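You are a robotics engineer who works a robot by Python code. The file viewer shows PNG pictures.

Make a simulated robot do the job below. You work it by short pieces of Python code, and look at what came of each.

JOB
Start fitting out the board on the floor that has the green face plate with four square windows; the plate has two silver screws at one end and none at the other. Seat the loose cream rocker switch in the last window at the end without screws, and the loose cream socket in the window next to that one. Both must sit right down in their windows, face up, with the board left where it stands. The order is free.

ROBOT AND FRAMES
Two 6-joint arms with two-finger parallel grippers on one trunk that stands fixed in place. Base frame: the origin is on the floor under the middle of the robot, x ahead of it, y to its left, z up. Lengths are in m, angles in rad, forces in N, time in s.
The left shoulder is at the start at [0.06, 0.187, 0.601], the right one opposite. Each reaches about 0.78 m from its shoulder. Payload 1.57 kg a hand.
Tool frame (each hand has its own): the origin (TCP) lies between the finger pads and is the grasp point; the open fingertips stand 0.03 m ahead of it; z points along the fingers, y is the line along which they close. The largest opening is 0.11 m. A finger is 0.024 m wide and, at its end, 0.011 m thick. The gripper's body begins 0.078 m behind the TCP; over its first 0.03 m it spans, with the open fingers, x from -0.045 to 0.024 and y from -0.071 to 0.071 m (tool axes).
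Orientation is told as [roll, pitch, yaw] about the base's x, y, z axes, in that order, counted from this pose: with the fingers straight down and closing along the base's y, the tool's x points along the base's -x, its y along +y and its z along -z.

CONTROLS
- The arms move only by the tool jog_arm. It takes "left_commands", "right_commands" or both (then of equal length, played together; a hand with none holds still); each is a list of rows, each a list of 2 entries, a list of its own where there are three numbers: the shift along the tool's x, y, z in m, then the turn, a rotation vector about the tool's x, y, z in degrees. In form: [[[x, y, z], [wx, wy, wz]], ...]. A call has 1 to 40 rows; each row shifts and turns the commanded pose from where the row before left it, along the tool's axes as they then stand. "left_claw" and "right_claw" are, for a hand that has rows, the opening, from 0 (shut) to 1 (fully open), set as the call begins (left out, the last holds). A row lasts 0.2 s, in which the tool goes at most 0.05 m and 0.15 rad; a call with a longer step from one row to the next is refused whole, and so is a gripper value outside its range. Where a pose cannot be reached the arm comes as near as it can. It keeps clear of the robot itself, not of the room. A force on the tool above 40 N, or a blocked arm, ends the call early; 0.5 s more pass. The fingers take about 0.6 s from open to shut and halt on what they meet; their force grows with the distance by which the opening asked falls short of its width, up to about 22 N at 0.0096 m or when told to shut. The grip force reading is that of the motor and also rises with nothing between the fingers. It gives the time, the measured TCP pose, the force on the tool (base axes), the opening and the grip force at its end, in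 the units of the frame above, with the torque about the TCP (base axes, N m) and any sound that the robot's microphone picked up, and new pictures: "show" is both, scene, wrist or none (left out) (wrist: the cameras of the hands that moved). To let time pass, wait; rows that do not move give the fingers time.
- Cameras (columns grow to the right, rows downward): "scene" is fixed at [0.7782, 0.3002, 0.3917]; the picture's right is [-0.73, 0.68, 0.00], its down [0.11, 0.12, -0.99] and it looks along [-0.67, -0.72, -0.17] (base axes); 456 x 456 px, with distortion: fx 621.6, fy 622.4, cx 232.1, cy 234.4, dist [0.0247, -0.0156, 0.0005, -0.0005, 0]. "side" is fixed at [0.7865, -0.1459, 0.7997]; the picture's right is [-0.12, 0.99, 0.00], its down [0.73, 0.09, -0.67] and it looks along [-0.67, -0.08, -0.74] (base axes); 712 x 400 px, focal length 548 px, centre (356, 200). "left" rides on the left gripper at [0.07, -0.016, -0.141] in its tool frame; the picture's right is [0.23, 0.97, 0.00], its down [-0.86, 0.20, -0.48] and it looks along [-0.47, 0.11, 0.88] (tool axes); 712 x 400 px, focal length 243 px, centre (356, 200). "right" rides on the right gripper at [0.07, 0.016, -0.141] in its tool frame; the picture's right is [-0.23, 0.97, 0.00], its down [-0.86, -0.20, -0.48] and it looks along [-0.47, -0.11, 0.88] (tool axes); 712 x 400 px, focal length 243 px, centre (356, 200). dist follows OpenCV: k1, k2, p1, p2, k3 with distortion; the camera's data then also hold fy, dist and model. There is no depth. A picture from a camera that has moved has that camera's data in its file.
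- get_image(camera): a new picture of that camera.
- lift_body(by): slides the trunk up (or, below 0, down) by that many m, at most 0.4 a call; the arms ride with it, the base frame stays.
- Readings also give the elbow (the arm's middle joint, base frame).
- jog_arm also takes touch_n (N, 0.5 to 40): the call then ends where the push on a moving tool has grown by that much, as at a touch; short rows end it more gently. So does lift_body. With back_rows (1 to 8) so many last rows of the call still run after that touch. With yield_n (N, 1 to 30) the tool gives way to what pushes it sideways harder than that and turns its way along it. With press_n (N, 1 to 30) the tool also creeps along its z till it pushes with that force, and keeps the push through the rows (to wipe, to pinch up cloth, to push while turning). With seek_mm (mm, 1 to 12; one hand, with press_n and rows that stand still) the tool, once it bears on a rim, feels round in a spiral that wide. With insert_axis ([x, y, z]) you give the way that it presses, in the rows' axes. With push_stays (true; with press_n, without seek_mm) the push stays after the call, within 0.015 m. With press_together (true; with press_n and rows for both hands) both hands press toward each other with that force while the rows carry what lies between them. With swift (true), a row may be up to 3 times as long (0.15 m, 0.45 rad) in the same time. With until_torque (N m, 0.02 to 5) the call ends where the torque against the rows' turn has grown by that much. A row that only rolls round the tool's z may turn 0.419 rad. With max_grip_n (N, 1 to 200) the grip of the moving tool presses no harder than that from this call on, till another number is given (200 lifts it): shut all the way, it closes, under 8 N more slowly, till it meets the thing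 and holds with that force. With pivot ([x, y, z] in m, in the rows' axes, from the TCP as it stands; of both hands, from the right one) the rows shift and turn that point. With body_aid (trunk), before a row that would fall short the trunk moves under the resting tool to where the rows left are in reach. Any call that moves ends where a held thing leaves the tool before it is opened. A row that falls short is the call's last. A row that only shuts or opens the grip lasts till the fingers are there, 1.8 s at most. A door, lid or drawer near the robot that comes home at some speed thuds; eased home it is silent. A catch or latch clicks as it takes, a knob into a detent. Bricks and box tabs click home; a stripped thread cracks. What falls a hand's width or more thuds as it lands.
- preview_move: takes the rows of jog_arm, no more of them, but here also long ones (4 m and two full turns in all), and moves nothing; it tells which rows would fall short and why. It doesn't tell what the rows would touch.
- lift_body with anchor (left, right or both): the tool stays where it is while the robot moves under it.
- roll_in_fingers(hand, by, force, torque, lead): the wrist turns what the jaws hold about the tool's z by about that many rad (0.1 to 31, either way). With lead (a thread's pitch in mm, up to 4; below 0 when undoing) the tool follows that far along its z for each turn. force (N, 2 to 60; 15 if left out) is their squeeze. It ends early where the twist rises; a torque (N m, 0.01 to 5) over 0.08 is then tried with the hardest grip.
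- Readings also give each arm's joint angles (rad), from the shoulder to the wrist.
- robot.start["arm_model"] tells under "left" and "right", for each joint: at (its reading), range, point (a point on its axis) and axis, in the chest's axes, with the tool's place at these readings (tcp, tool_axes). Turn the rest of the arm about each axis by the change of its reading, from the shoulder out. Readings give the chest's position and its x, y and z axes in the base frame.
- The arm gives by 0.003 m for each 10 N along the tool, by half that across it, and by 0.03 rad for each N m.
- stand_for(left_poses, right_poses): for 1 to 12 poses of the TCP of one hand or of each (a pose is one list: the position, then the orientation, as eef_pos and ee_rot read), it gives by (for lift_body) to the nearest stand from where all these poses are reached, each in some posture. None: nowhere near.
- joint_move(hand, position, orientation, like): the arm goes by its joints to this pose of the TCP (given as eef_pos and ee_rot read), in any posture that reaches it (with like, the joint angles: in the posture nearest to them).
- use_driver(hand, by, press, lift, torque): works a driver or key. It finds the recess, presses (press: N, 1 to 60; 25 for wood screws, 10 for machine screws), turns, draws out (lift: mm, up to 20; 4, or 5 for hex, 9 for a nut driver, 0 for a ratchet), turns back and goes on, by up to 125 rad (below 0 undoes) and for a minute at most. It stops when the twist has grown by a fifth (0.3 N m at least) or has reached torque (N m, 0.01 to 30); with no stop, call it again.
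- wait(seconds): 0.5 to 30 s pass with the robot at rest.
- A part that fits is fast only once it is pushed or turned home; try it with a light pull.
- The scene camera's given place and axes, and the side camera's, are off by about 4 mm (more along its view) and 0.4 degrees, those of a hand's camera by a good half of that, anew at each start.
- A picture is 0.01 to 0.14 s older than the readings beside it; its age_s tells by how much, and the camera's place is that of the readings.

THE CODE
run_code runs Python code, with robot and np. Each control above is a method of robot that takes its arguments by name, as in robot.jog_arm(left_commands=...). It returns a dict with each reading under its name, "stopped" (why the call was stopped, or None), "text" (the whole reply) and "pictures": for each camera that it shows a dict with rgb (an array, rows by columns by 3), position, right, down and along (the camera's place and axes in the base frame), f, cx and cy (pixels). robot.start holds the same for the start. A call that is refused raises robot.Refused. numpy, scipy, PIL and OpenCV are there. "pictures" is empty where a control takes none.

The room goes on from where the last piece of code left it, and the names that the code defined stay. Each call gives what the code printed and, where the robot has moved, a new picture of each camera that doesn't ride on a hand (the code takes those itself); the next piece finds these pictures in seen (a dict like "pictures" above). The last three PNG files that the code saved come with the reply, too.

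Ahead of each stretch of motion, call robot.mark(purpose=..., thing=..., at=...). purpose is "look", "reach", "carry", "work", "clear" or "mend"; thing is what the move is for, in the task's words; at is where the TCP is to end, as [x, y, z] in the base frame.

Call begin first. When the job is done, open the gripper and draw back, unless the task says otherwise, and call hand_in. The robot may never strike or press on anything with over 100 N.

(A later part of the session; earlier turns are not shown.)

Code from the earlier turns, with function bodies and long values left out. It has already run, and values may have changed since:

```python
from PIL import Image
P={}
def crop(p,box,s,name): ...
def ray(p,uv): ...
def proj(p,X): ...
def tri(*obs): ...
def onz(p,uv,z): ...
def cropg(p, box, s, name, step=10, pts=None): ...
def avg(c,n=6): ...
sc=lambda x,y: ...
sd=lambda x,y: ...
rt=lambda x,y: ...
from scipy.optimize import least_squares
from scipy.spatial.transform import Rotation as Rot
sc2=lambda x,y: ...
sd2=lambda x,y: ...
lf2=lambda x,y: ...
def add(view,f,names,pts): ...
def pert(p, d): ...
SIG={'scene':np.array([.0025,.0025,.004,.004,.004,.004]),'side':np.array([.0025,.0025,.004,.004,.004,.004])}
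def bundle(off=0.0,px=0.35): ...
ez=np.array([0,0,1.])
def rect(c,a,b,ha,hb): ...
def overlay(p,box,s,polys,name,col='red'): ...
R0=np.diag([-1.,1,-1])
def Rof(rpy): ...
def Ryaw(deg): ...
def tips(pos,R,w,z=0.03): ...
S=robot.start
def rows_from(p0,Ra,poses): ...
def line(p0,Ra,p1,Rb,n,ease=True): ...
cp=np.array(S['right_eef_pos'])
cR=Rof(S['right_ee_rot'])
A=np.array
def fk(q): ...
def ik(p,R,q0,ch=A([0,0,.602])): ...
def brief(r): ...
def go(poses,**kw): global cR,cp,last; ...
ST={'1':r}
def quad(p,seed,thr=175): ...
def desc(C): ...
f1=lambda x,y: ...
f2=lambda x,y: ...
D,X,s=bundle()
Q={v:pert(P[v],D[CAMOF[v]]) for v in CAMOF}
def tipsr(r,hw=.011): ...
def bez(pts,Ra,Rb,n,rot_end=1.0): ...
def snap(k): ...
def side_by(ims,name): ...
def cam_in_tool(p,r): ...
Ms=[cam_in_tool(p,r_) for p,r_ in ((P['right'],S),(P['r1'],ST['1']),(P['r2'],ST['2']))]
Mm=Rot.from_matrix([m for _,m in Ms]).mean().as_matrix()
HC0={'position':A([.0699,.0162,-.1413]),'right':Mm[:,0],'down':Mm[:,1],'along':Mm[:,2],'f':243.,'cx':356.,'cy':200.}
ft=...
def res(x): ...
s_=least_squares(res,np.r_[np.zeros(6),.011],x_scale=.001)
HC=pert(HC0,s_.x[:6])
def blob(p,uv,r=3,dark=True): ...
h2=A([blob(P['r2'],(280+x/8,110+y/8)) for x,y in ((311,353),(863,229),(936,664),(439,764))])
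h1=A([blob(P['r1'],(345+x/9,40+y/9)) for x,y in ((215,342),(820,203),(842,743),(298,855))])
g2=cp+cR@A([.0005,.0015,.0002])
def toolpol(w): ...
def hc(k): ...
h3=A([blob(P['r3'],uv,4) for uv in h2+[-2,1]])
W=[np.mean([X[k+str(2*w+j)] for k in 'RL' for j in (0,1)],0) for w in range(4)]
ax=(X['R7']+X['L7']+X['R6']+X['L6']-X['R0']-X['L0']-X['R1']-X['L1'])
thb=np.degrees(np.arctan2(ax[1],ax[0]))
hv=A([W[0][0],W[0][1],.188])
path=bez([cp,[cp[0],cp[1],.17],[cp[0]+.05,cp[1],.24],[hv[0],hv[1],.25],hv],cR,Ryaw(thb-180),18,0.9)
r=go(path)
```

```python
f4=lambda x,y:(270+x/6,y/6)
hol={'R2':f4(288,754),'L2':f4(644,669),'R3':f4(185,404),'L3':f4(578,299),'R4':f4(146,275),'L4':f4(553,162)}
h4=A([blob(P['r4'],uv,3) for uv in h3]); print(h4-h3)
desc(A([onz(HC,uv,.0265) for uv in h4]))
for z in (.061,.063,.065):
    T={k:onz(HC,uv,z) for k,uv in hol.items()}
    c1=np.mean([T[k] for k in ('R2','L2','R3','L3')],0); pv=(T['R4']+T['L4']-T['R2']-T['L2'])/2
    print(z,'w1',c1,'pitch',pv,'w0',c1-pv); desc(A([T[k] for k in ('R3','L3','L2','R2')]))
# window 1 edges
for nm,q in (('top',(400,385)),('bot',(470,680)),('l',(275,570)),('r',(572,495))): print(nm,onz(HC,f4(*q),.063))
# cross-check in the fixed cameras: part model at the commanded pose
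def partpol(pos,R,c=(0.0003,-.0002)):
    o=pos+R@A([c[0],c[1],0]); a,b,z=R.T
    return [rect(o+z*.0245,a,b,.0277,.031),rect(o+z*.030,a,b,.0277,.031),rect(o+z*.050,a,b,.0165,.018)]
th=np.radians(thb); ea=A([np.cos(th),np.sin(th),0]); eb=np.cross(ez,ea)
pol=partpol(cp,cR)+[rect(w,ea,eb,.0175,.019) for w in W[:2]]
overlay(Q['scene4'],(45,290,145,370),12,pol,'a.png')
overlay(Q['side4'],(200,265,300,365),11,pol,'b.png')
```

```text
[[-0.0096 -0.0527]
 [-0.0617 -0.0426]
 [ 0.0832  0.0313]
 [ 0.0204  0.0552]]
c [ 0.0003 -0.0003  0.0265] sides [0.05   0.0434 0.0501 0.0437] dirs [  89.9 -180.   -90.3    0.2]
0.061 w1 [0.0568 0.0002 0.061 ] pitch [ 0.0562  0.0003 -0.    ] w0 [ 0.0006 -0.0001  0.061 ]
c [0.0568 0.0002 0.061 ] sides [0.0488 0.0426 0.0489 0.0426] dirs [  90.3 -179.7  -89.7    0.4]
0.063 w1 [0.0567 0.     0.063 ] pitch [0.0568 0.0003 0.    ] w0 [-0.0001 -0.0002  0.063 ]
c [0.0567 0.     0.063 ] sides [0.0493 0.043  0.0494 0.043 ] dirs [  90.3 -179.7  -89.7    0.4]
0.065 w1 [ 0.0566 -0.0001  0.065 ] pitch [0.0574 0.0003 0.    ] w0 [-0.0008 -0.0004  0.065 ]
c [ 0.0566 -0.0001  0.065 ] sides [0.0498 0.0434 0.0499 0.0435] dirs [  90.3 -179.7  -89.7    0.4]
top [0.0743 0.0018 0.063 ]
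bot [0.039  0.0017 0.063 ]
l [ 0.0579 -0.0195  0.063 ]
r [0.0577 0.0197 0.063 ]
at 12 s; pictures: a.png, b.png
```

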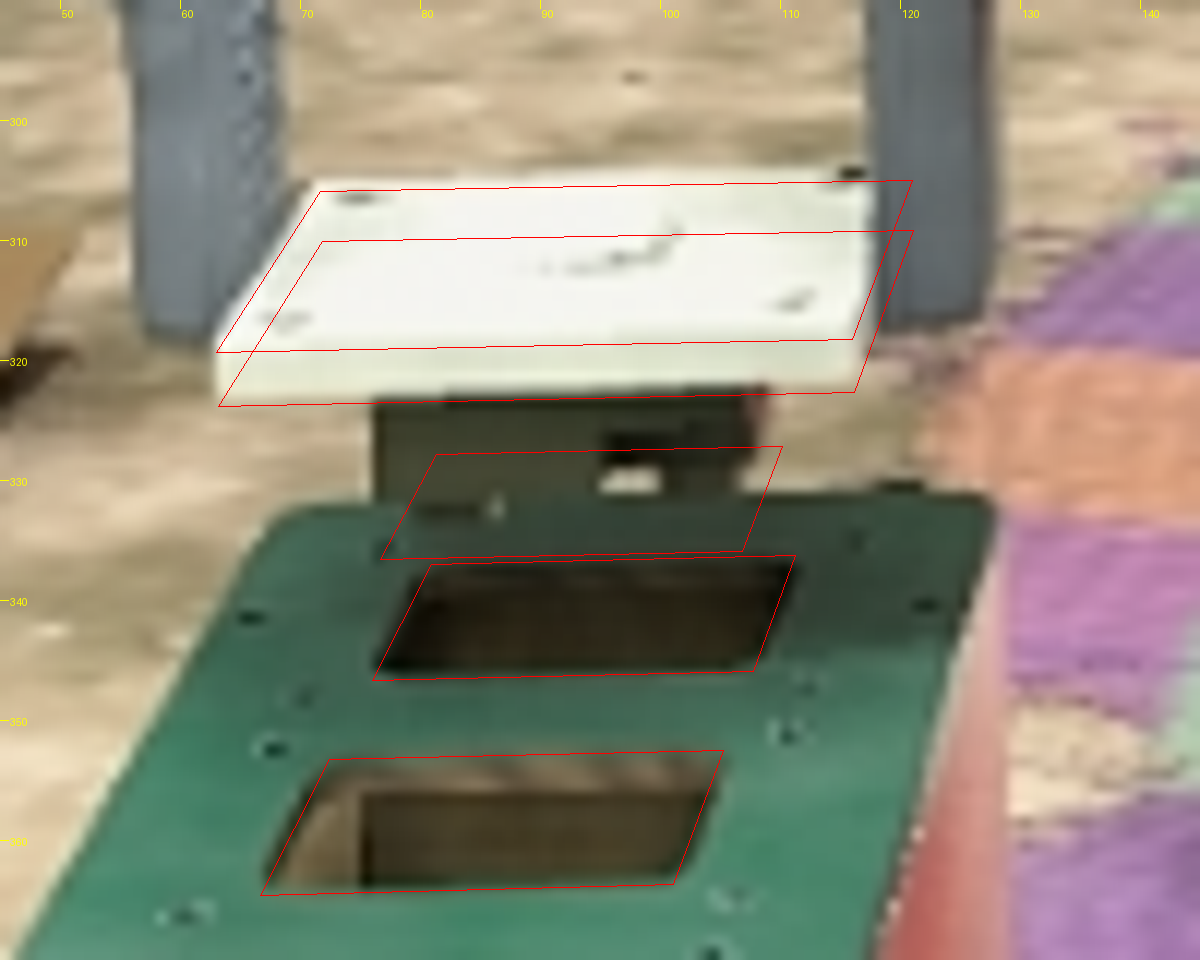

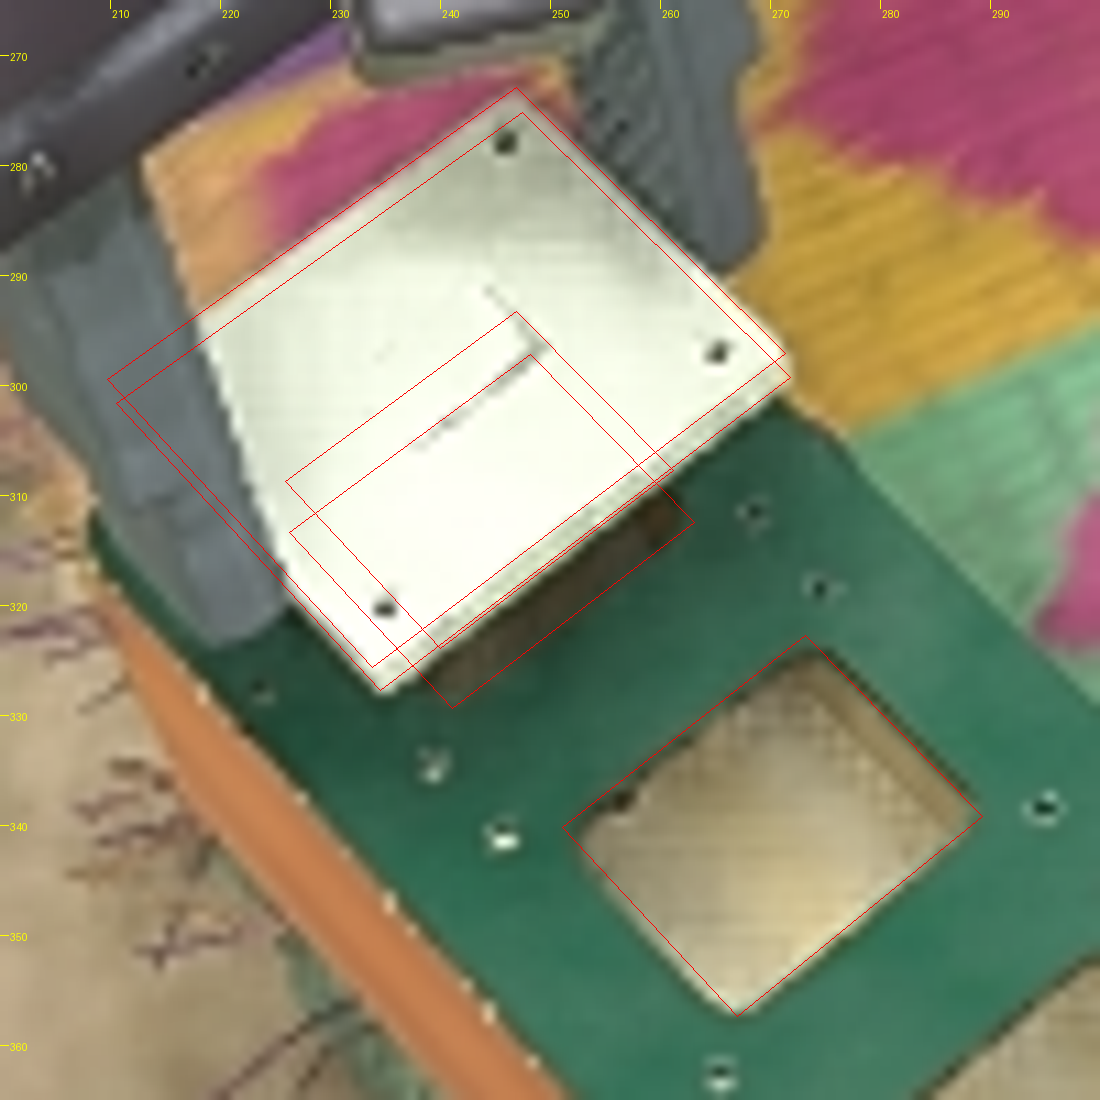

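```python
Rn_=cR@Rot.from_rotvec([0,0,np.radians(.3)]).as_matrix()
b=cp+cR@A([-.0010,-.0001,0])
zs=[.002,.006,.009,.012,.015,.018,.022,.026,.029,.031,.0325,.034,.035,.036]
path=[(cp+(b-cp)*min(1,(i+1)/2)-ez*z,Rn_) for i,z in enumerate(zs)]
robot.mark(purpose='carry',thing='cream rocker switch',at=(b-ez*.034).tolist())
r=go(path,touch_n=4)
print(r['text'][:400])
snap('5')
cropg(hc('5'),(270,0,430,225),6,'c.png')
cropg(Q['scene5'],(45,295,145,375),12,'a.png')
h5=A([blob(P['r5'],uv,3) for uv in h3]); print(h5-h3)
```

```text
t 14.7 stop stopped in row 13 (right hand): the force on the tool changed by as much as was asked; the commanded pose now lies on the row's line, as far along as the tool got pos [0.4056, -0.3568, 0.1559] rot [   0.06    0.06 -128.92] F [-0.3, 0.8, 1.0] T [-0.02, 0.03, 0.02] w 0.061 g 22.1 chest [0.0005, -0.0007, 0.6019]
{"right joints allow a turn about the tool's z of": [1.222, -4.712], 'stopped in row 13 (right hand)': "the force on the tool changed by as much as was asked; the commanded pose now lies on the row's line, as far along as the tool got"}
time_s: 14.7
left_eef_pos: [0.408, -0.0058, 0.4001]
left_ee_rot: [0.0, -0.002, 0.0]
left_ft_force: [0.0, -0.1, -0.2]
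left_torque: [0.02, 0.03, 0.02]
left_width: 0.11
left_gripper_force: 0.1
left_joint angles: [-0.508, 0.661, 0.0, 1.742, 0.0, 0.737, 0.508]
left_elbow: [0.2357, 0.0923, 0.8084]
right_eef_pos: [0.4056, -0.3568, 0.1559]
right_ee_rot: [0.001, 0.001, -2.25]
right_ft_force: [-0.3, 0.8, 1.
[[-0.0132 -0.0946]
 [-0.0215 -0.0675]
 [ 0.087   0.0514]
 [ 0.0174  0.0582]]
at 15 s; pictures: scene, side, c.png, a.png
```

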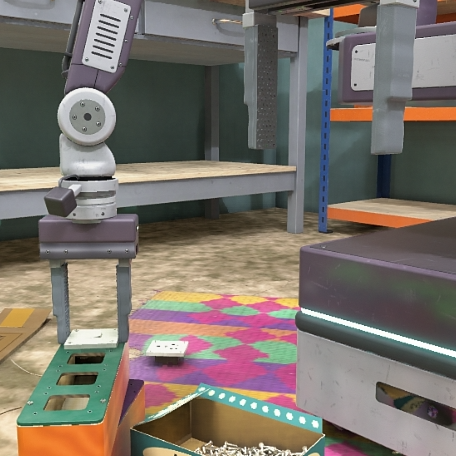

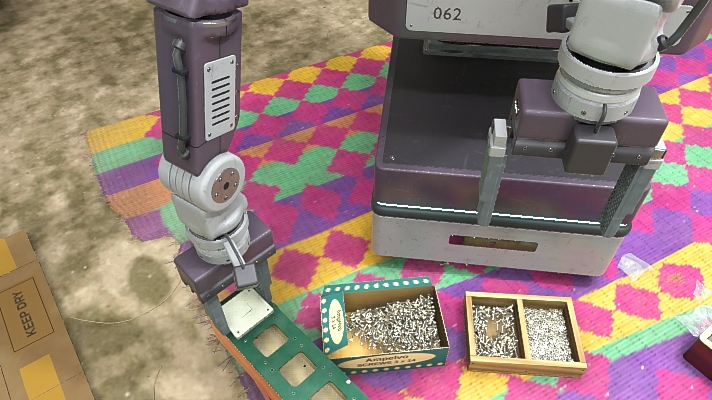

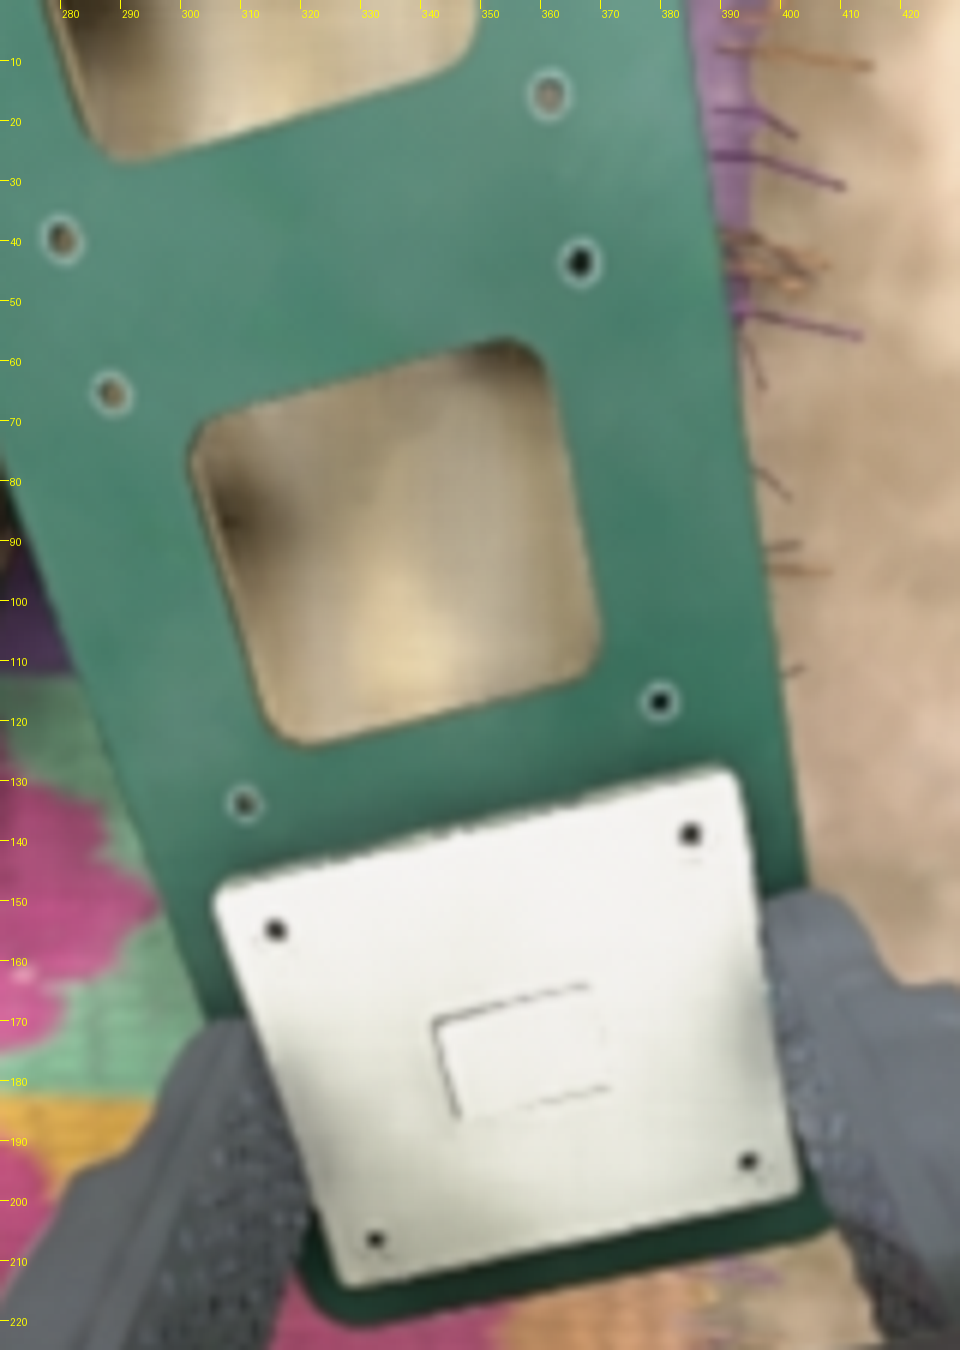

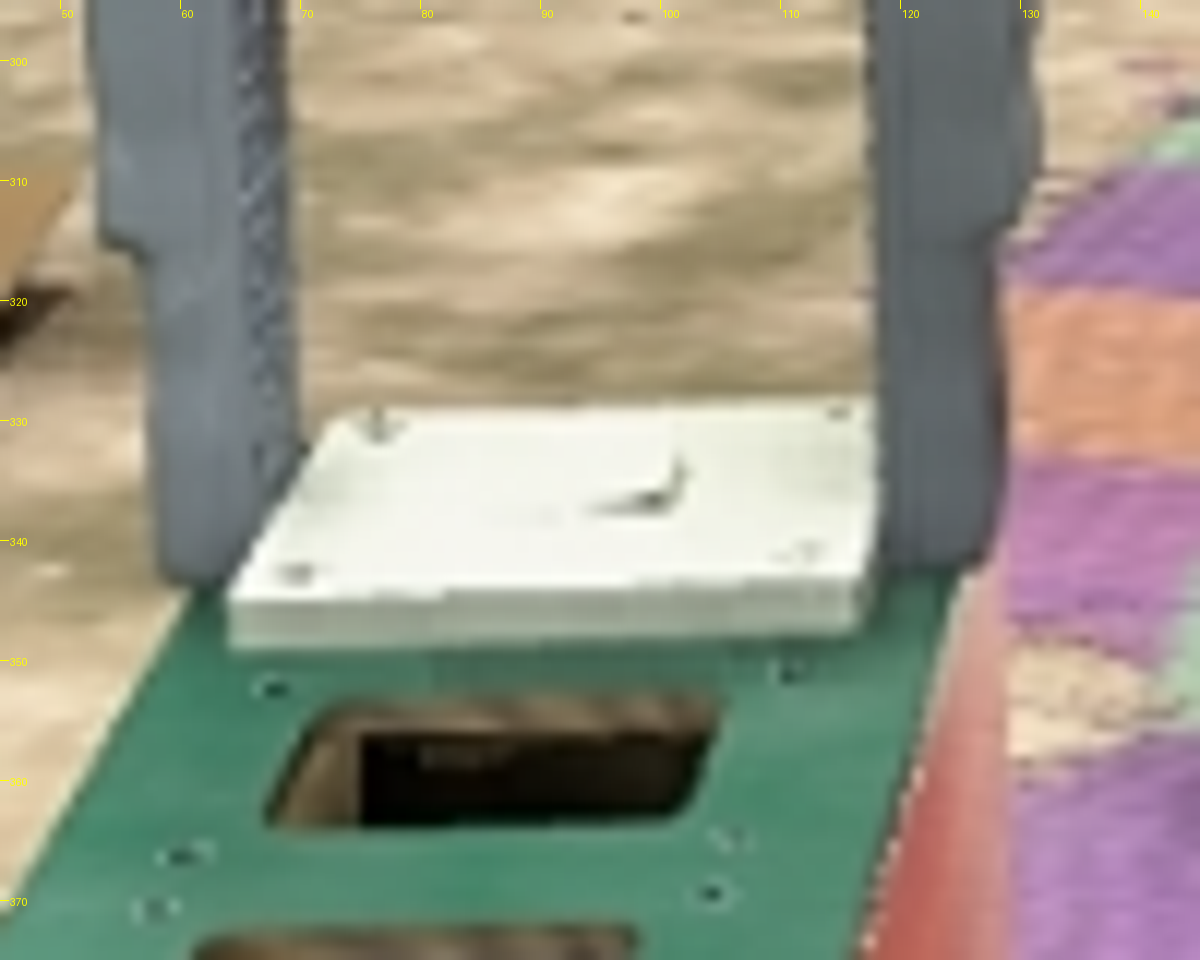

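```python
hol5={'R2':f4(245,804),'L2':f4(660,702),'R3':f4(111,394),'L3':f4(580,262),'R4':f4(62,240),'L4':f4(549,95)}
for z in (.029,.031,.033):
    T={k:onz(HC,uv,z) for k,uv in hol5.items()}
    c1=np.mean([T[k] for k in ('R2','L2','R3','L3')],0); pv=(T['R4']+T['L4']-T['R2']-T['L2'])/2
    print(z,'w1',c1,'pitch',pv,'w0',c1-pv); desc(A([T[k] for k in ('R3','L3','L2','R2')]))
for z in (.024,.026,.030,.031): print(z,[onz(HC,f4(*q),z) for q in ((470,820),(570,1239),(240,978),(748,850))])
def seatpol(w): return [rect(w,ea,eb,.0277,.031),rect(w+ez*.0055,ea,eb,.0277,.031)]
overlay(Q['scene5'],(50,320,135,370),16,seatpol(W[0])+[X[k][None] for k in ('R2','L2','R3','L3')],'a.png')
overlay(Q['side5'],(200,280,300,365),12,seatpol(W[0])+[X[k][None] for k in ('R2','L2','R3','L3')],'b.png')
```

```text
0.029 w1 [ 0.0581 -0.0004  0.029 ] pitch [ 0.0563 -0.0002  0.    ] w0 [ 0.0019 -0.0002  0.029 ]
c [ 0.0581 -0.0004  0.029 ] sides [0.049  0.0427 0.0488 0.0427] dirs [ 89.8 179.9 -90.2  -0.3]
0.031 w1 [ 0.058  -0.0005  0.031 ] pitch [ 0.0569 -0.0002  0.    ] w0 [ 0.0011 -0.0004  0.031 ]
c [ 0.058  -0.0005  0.031 ] sides [0.0496 0.0432 0.0494 0.0432] dirs [ 89.8 179.9 -90.2  -0.3]
0.033 w1 [ 0.0579 -0.0007  0.033 ] pitch [ 0.0576 -0.0002  0.    ] w0 [ 0.0003 -0.0005  0.033 ]
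c [ 0.0579 -0.0007  0.033 ] sides [0.0501 0.0437 0.05   0.0437] dirs [ 89.8 179.9 -90.2  -0.3]
0.024 [array([0.0301, 0.0006, 0.024 ]), array([-0.0259,  0.0001,  0.024 ]), array([ 0.0182, -0.0306,  0.024 ]), array([0.0196, 0.0307, 0.024 ])]
0.026 [array([0.0296, 0.0005, 0.026 ]), array([-0.0271, -0.0001,  0.026 ]), array([ 0.0176, -0.0311,  0.026 ]), array([0.019 , 0.0309, 0.026 ])]
0.03 [array([0.0287, 0.0001, 0.03  ]), array([-0.0294, -0.0005,  0.03  ]), array([ 0.0163, -0.0322,  0.03  ]), array([0.0178, 0.0312, 0.03  ])]
0.031 [array([0.0285, 0.    , 0.031 ]), array([-0.03  , -0.0005,  0.031 ]), array([ 0.016 , -0.0325,  0.031 ]), array([0.0175, 0.0313, 0.031 ])]
at 15 s; pictures: a.png, b.png
```

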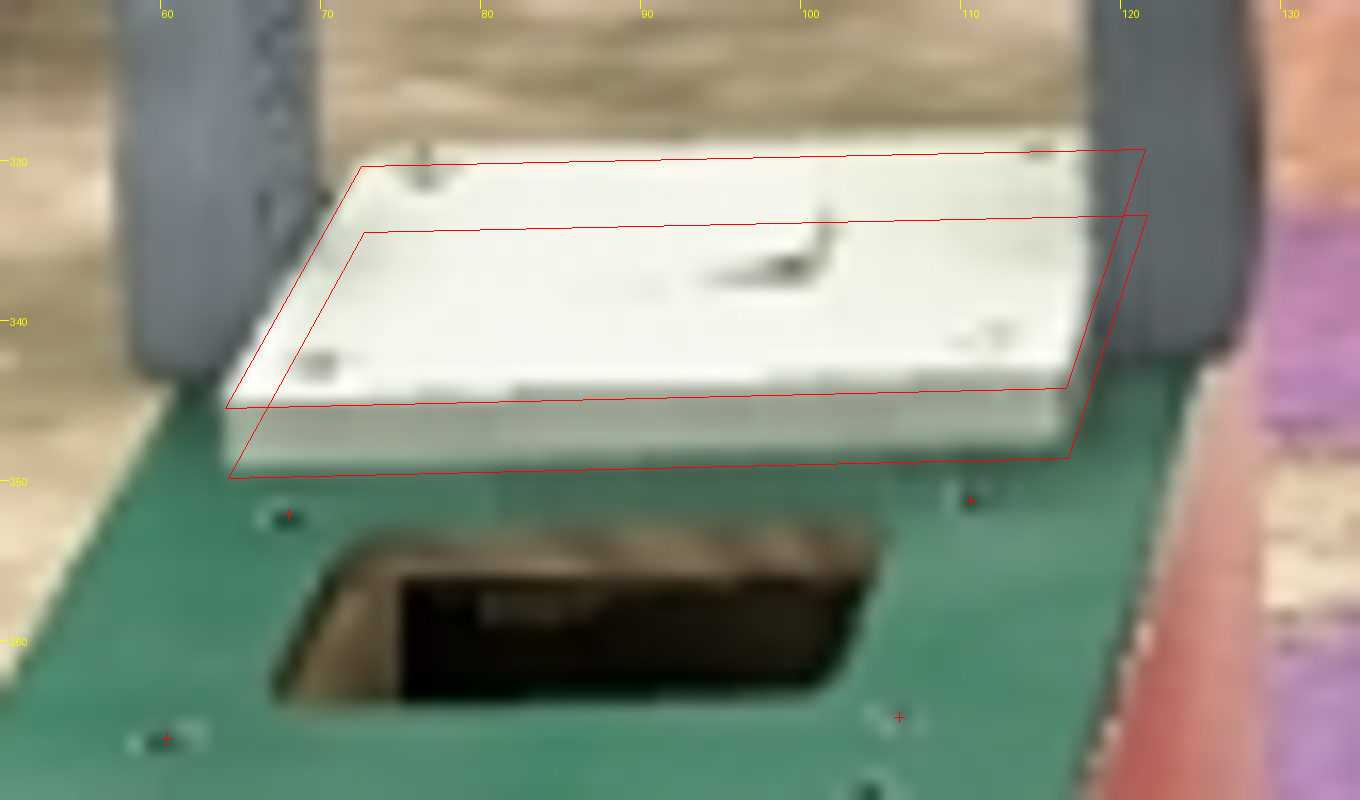

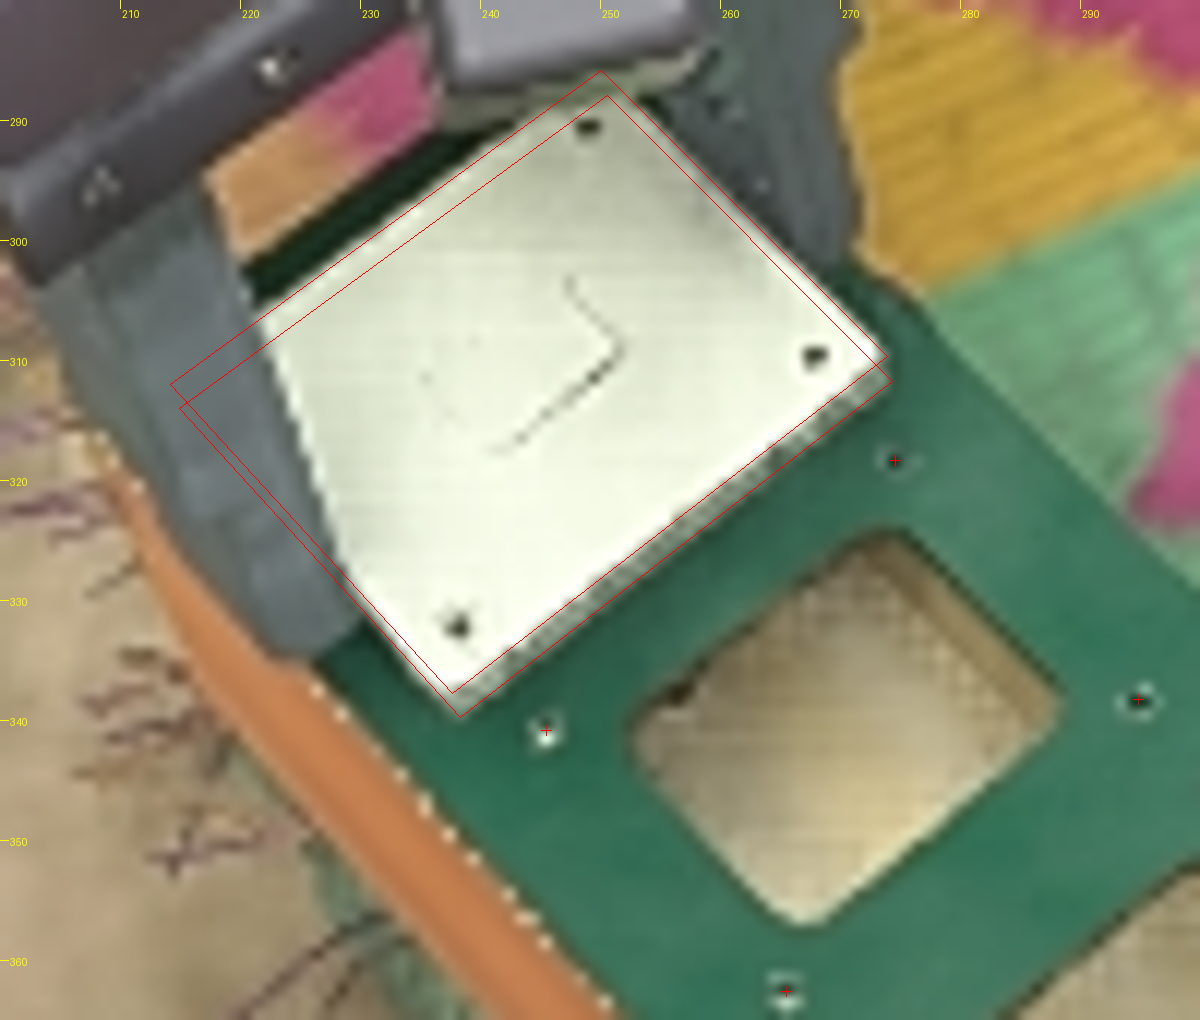

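```python
cp=A([b[0],b[1],.1555])
robot.mark(purpose='work',thing='cream rocker switch',at=[float(b[0]),float(b[1]),.155])
r=go([(cp,cR)]*5,press_n=8)
print([l for l in r['text'].split('\n') if not l.startswith(('left','chest','trunk'))])
snap('6')
h6=A([blob(P['r6'],uv,3) for uv in h3]); print(h6-h3)
for k in ('L2','L3'): print(blob(P['r5'],hol5[k],2),blob(P['r6'],hol5[k],2))
overlay(Q['scene6'],(50,320,135,370),16,seatpol(W[0])+[X[k][None] for k in ('R2','L2','R3','L3')],'a.png')
cropg(hc('6'),(270,0,430,225),6,'c.png')
```

```text
t 16.0 stop None pos [0.4056, -0.3569, 0.1558] rot [   0.06    0.06 -128.92] F [-1.3, 0.2, 6.7] T [0.01, 0.09, 0.0] w 0.061 g 22.1 chest [0.0003, -0.0005, 0.602]
{'left_mean force': [0.01, 0.1, -0.07], 'right_mean force': [-0.96, 1.01, 6.55], "right joints allow a turn about the tool's z of": [1.222, -4.712]}
['time_s: 16.0', 'right_eef_pos: [0.4056, -0.3569, 0.1558]', 'right_ee_rot: [0.001, 0.001, -2.25]', 'right_ft_force: [-1.3, 0.2, 6.7]', 'right_mean force: [-0.96, 1.01, 6.55]', 'right_torque: [0.01, 0.09, 0.0]', 'right_width: 0.061', 'right_gripper_force: 22.1', 'right_joint angles: [0.457, 1.349, 0.0, 1.525, 0.007, 0.265, 1.787]', 'right_elbow: [0.3174, -0.3135, 0.6293]', "right joints allow a turn about the tool's z of: [1.222, -4.712]"]
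[[-0.0176 -0.0952]
 [-0.0263 -0.0588]
 [ 0.0885  0.0564]
 [ 0.0198  0.0526]]
[380.0391 117.0592] [380.0572 117.0719]
[366.7026  43.8053] [366.6924  43.8226]
at 16 s; pictures: scene, side, a.png, c.png
```

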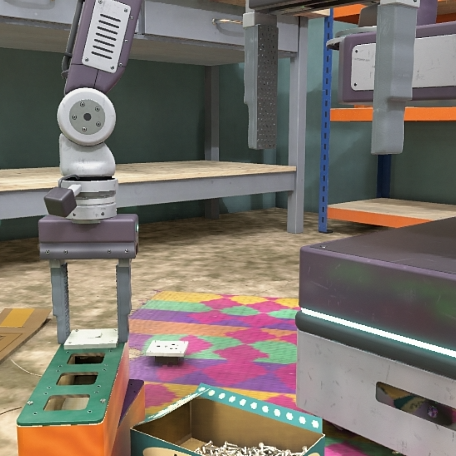

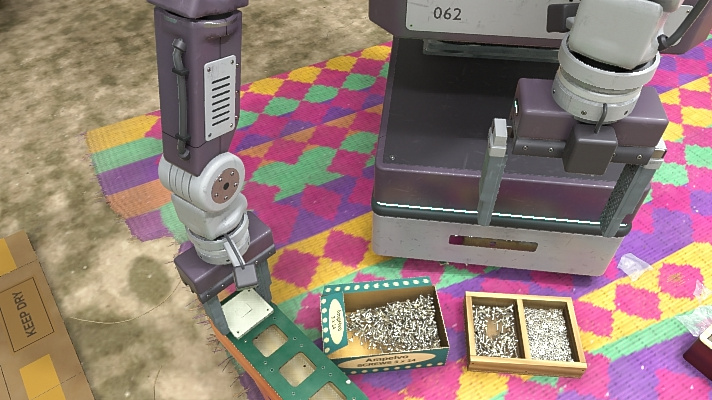

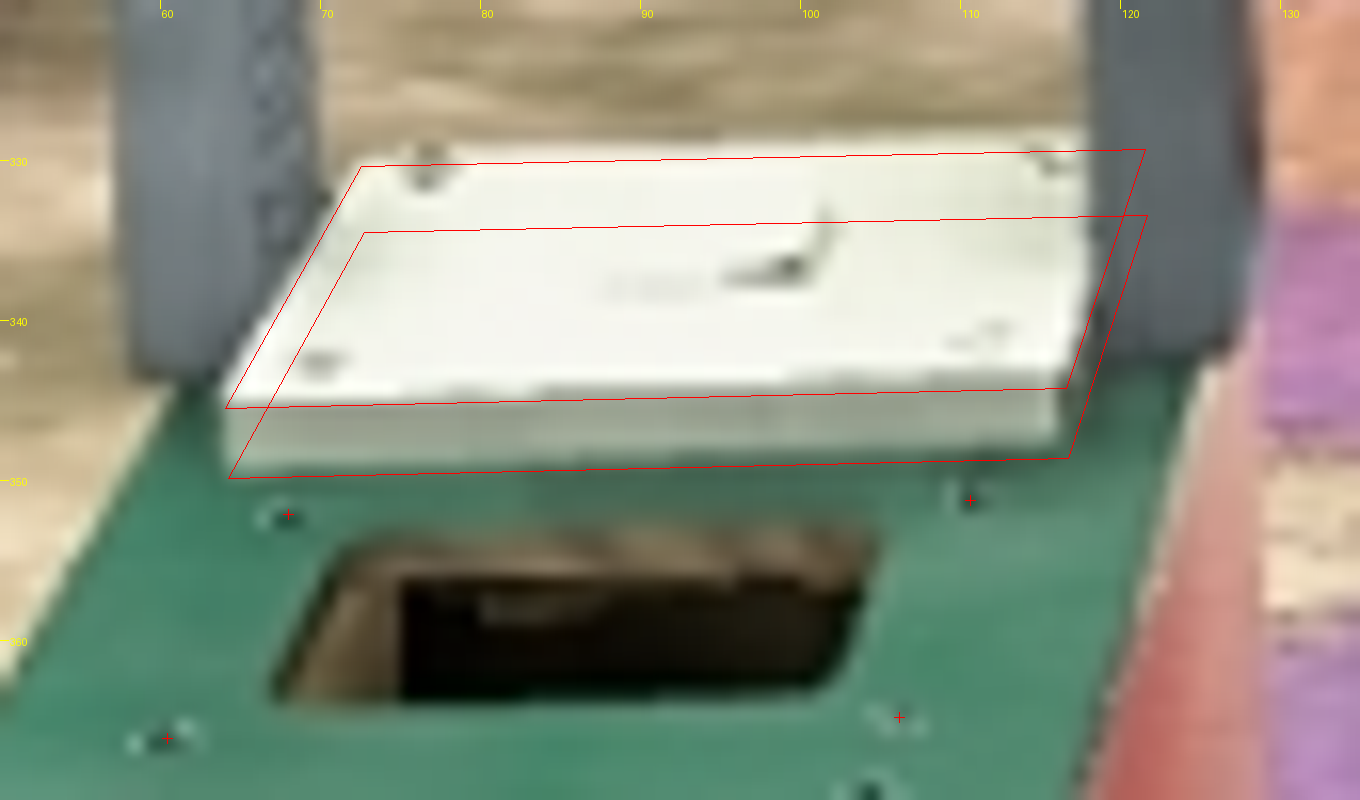

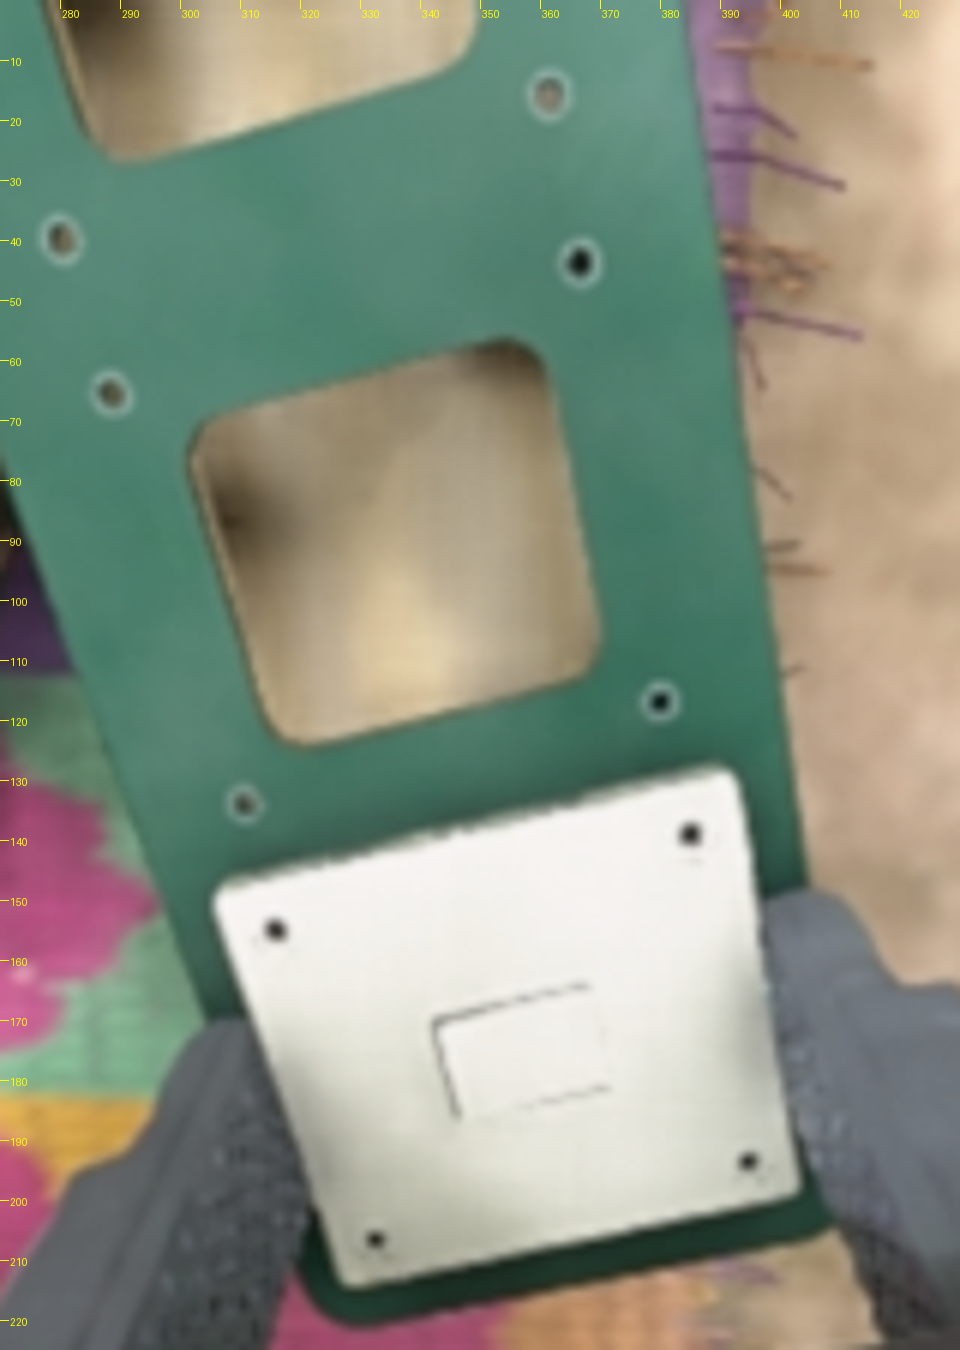

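```python
cp=A([b[0],b[1],.1535])
robot.mark(purpose='clear',thing='cream rocker switch',at=[float(b[0]),float(b[1]),.18])
path=[(cp+ez*z,cR) for z in (.0016,.0022,.003,.008,.018,.0265)]
r=go(path,right_claw=0.74)
snap('7')
overlay(Q['scene7'],(50,305,135,370),16,seatpol(W[0])+[X[k][None] for k in ('R2','L2','R3','L3')],'a.png')
overlay(Q['side7'],(200,280,300,365),12,seatpol(W[0])+[X[k][None] for k in ('R2','L2','R3','L3')],'b.png')
cropg(hc('7'),(270,0,430,225),6,'c.png')
```

```text
t 17.7 stop None pos [0.405, -0.3575, 0.1787] rot [   0.06    0.06 -128.92] F [-0.6, 0.8, 0.1] T [0.01, 0.02, -0.01] w 0.0811 g 0.1 chest [0.0006, -0.0008, 0.6019]
{"right joints allow a turn about the tool's z of": [1.222, -4.712]}
at 18 s; pictures: scene, side, a.png, b.png, c.png
```

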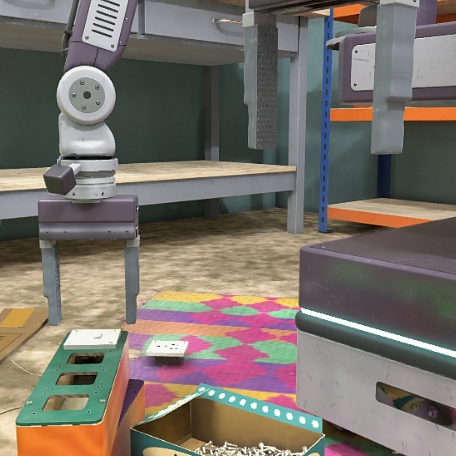

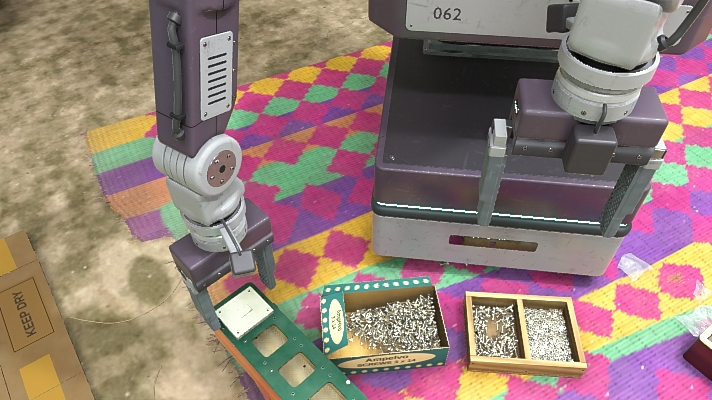

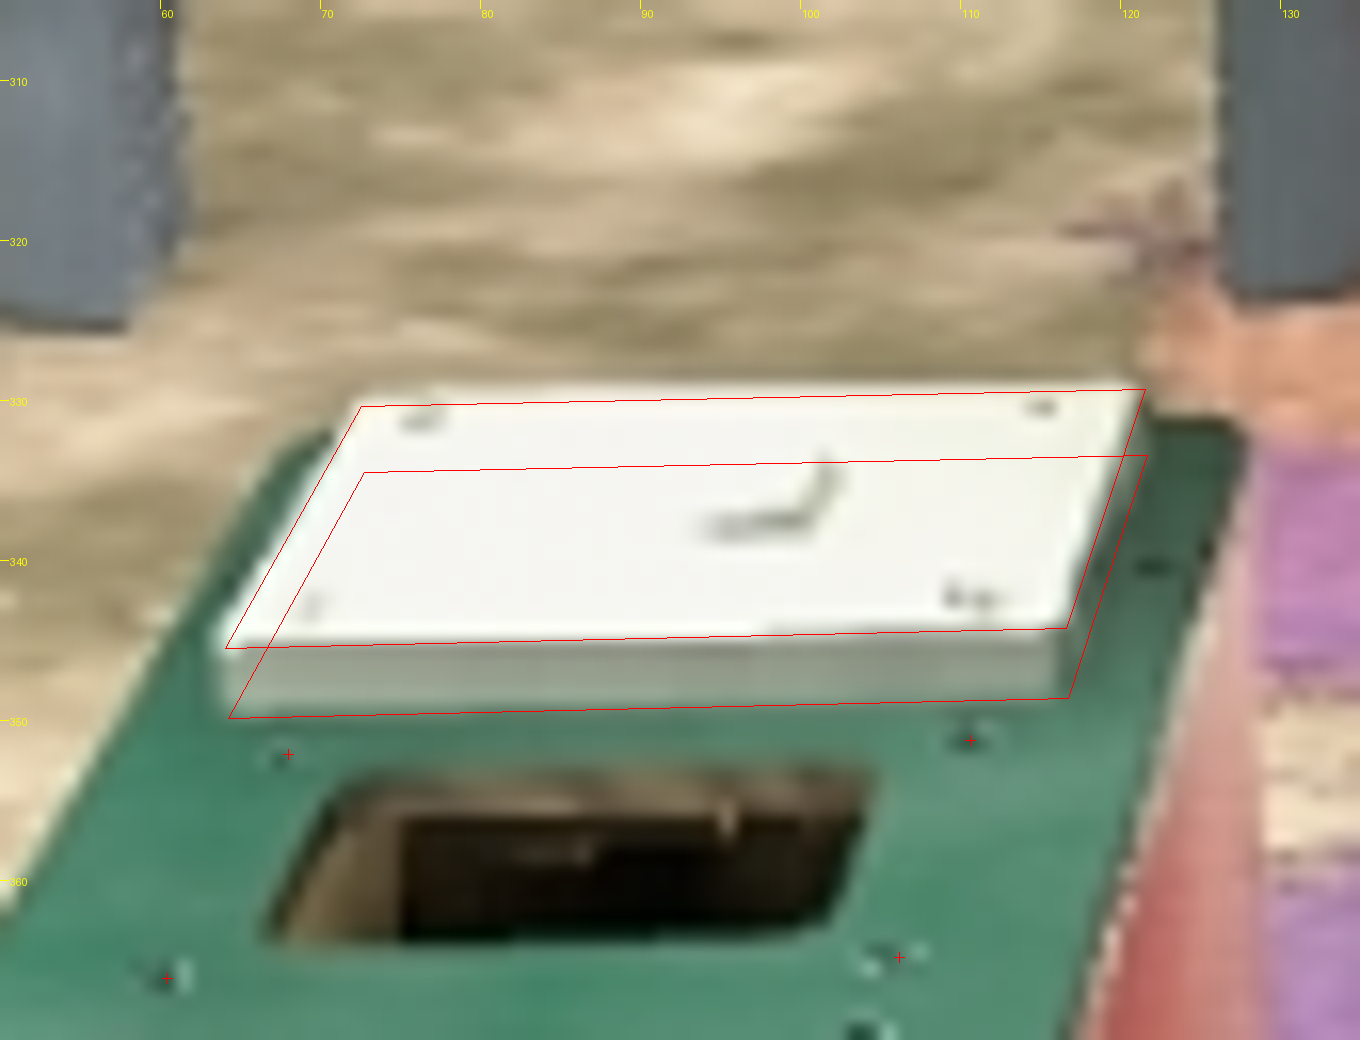

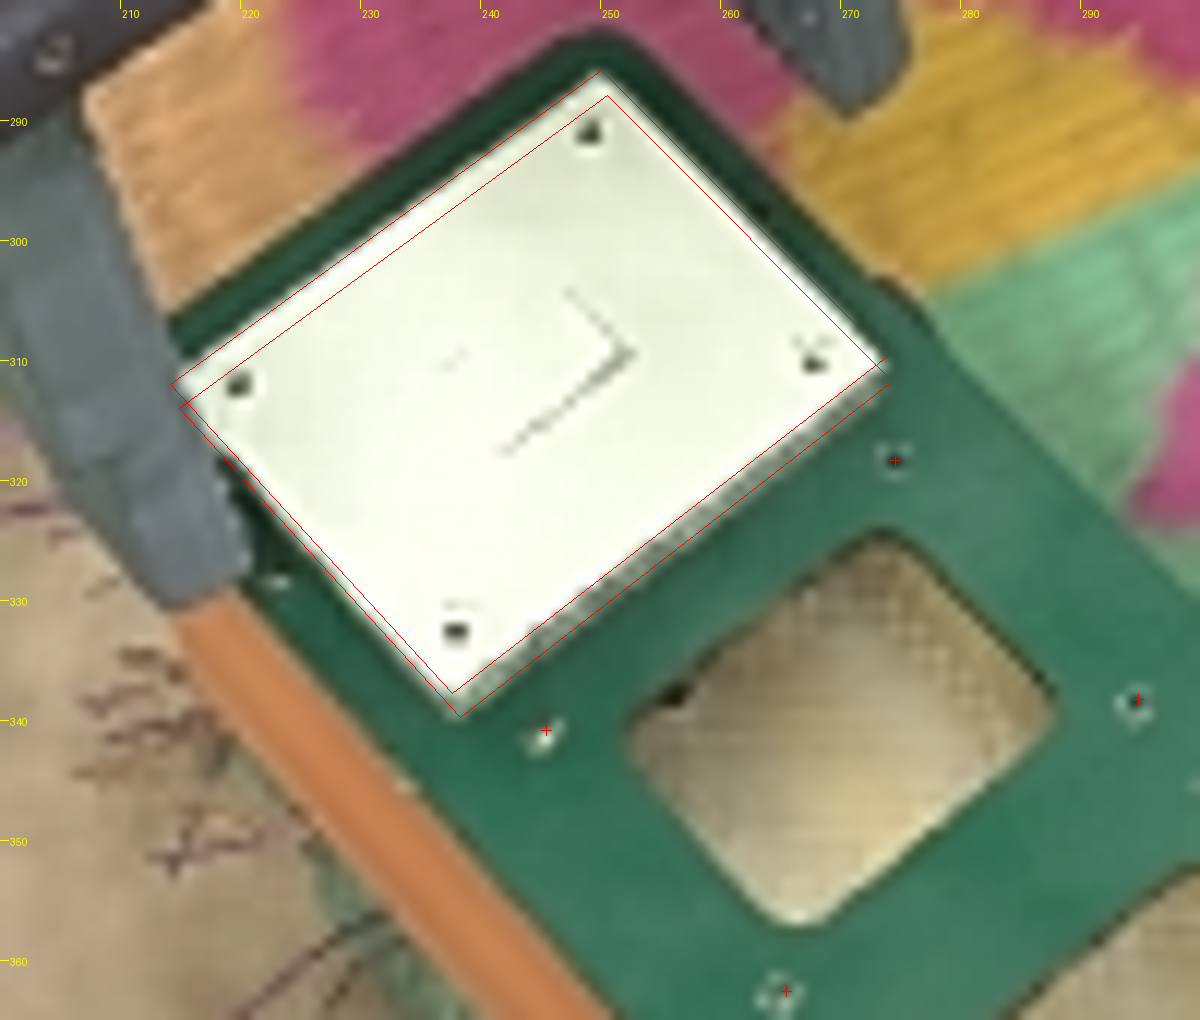

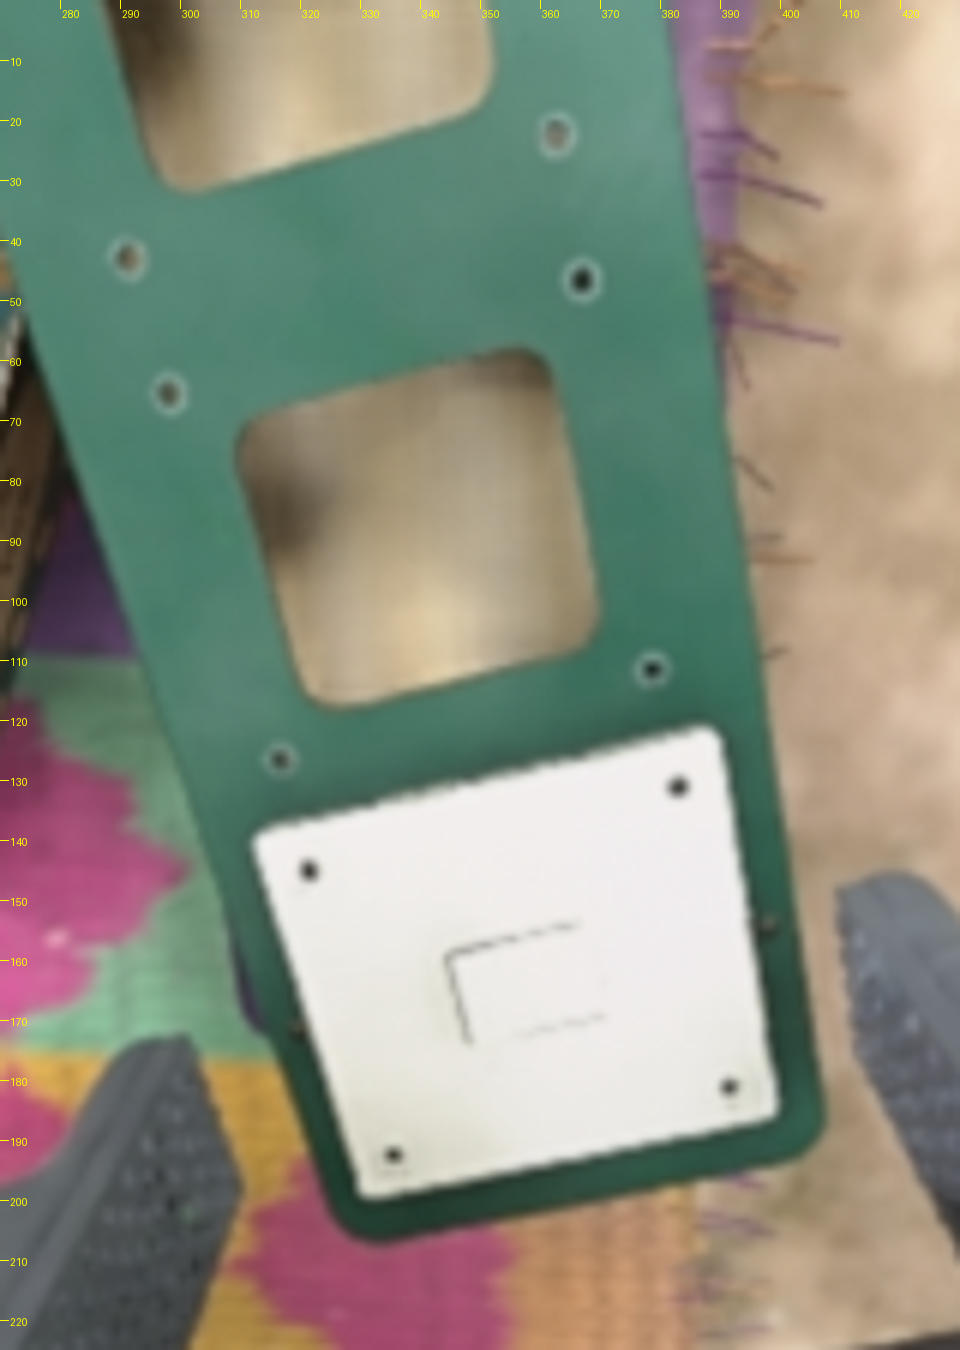

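```python
hol7={'R2':f4(280,760),'L2':f4(652,669),'R3':f4(169,394),'L3':f4(582,280),'R4':f4(128,258),'L4':f4(557,133)}
def plate(hol,target=0.0577):
    def f(z):
        T={k:onz(HC,uv,z) for k,uv in hol.items()}
        c1=np.mean([T[k] for k in ('R2','L2','R3','L3')],0); pv=(T['R4']+T['L4']-T['R2']-T['L2'])/2
        wd=np.mean([np.linalg.norm(T['R%d'%i]-T['L%d'%i]) for i in (2,3,4)])
        return c1,pv,wd
    from scipy.optimize import brentq
    z=brentq(lambda z:np.linalg.norm(f(z)[1])+f(z)[2]-target-.05,0,.2); return f(z)
for h in (hol,hol5,hol7): print(plate(h))
cp=A([cp[0],cp[1],.188+plate(hol7)[0][2]-plate(hol)[0][2]]); print(cp)
Cs=A([X['so%d'%i] for i in range(4)]); desc(Cs); cs=Cs.mean(0)
hv=A([cs[0],cs[1],.085])
path=bez([cp,cp+[-.01,-.007,.03],[hv[0],hv[1],.20],hv],cR,Ryaw(-136.6),14,0.9)
print(A([p_ for p_,_ in path]))
robot.mark(purpose='reach',thing='cream socket',at=[float(cs[0]),float(cs[1]),0.0525])
r=go(path)
snap('8')
Image.fromarray(P['r8']['rgb']).save('a.png')
cropg(hc('8'),(280,95,440,215),8,'c.png')
```

```text
(array([ 0.0565, -0.0002,  0.066 ]), array([0.0576, 0.0003, 0.    ]), np.float64(0.05006776323577311))
(array([ 0.0579, -0.0007,  0.0331]), array([ 0.0576, -0.0002,  0.    ]), np.float64(0.05006394698739166))
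(array([0.0577, 0.0003, 0.0565]), array([0.0576, 0.0002, 0.    ]), np.float64(0.05010869315201961))
[ 0.4047 -0.3558  0.1785]
c [ 0.19   -0.4931  0.0275] sides [0.0563 0.0623 0.0569 0.0629] dirs [  42.9  -46.  -136.5  133.5]
[[ 0.4041 -0.3562  0.1798]
 [ 0.4013 -0.3581  0.1831]
 [ 0.3936 -0.3631  0.1874]
 [ 0.3789 -0.3726  0.1913]
 [ 0.3562 -0.3871  0.1932]
 [ 0.3267 -0.4059  0.1919]
 [ 0.2936 -0.4271  0.1861]
 [ 0.2608 -0.448   0.1754]
 [ 0.2323 -0.4662  0.1601]
 [ 0.211  -0.4797  0.1414]
 [ 0.1979 -0.4881  0.1214]
 [ 0.1918 -0.492   0.1031]
 [ 0.1901 -0.493   0.09  ]
 [ 0.19   -0.4931  0.085 ]]
t 20.9 stop None pos [0.1906, -0.4942, 0.0868] rot [   0.      0.06 -136.54] F [0.5, 0.5, -0.3] T [0.03, -0.04, -0.02] w 0.0811 g 0.0 chest [0.0003, -0.0009, 0.6019]
{"right joints allow a turn about the tool's z of": [1.92, -4.363]}
at 21 s; pictures: scene, side, a.png, c.png
```

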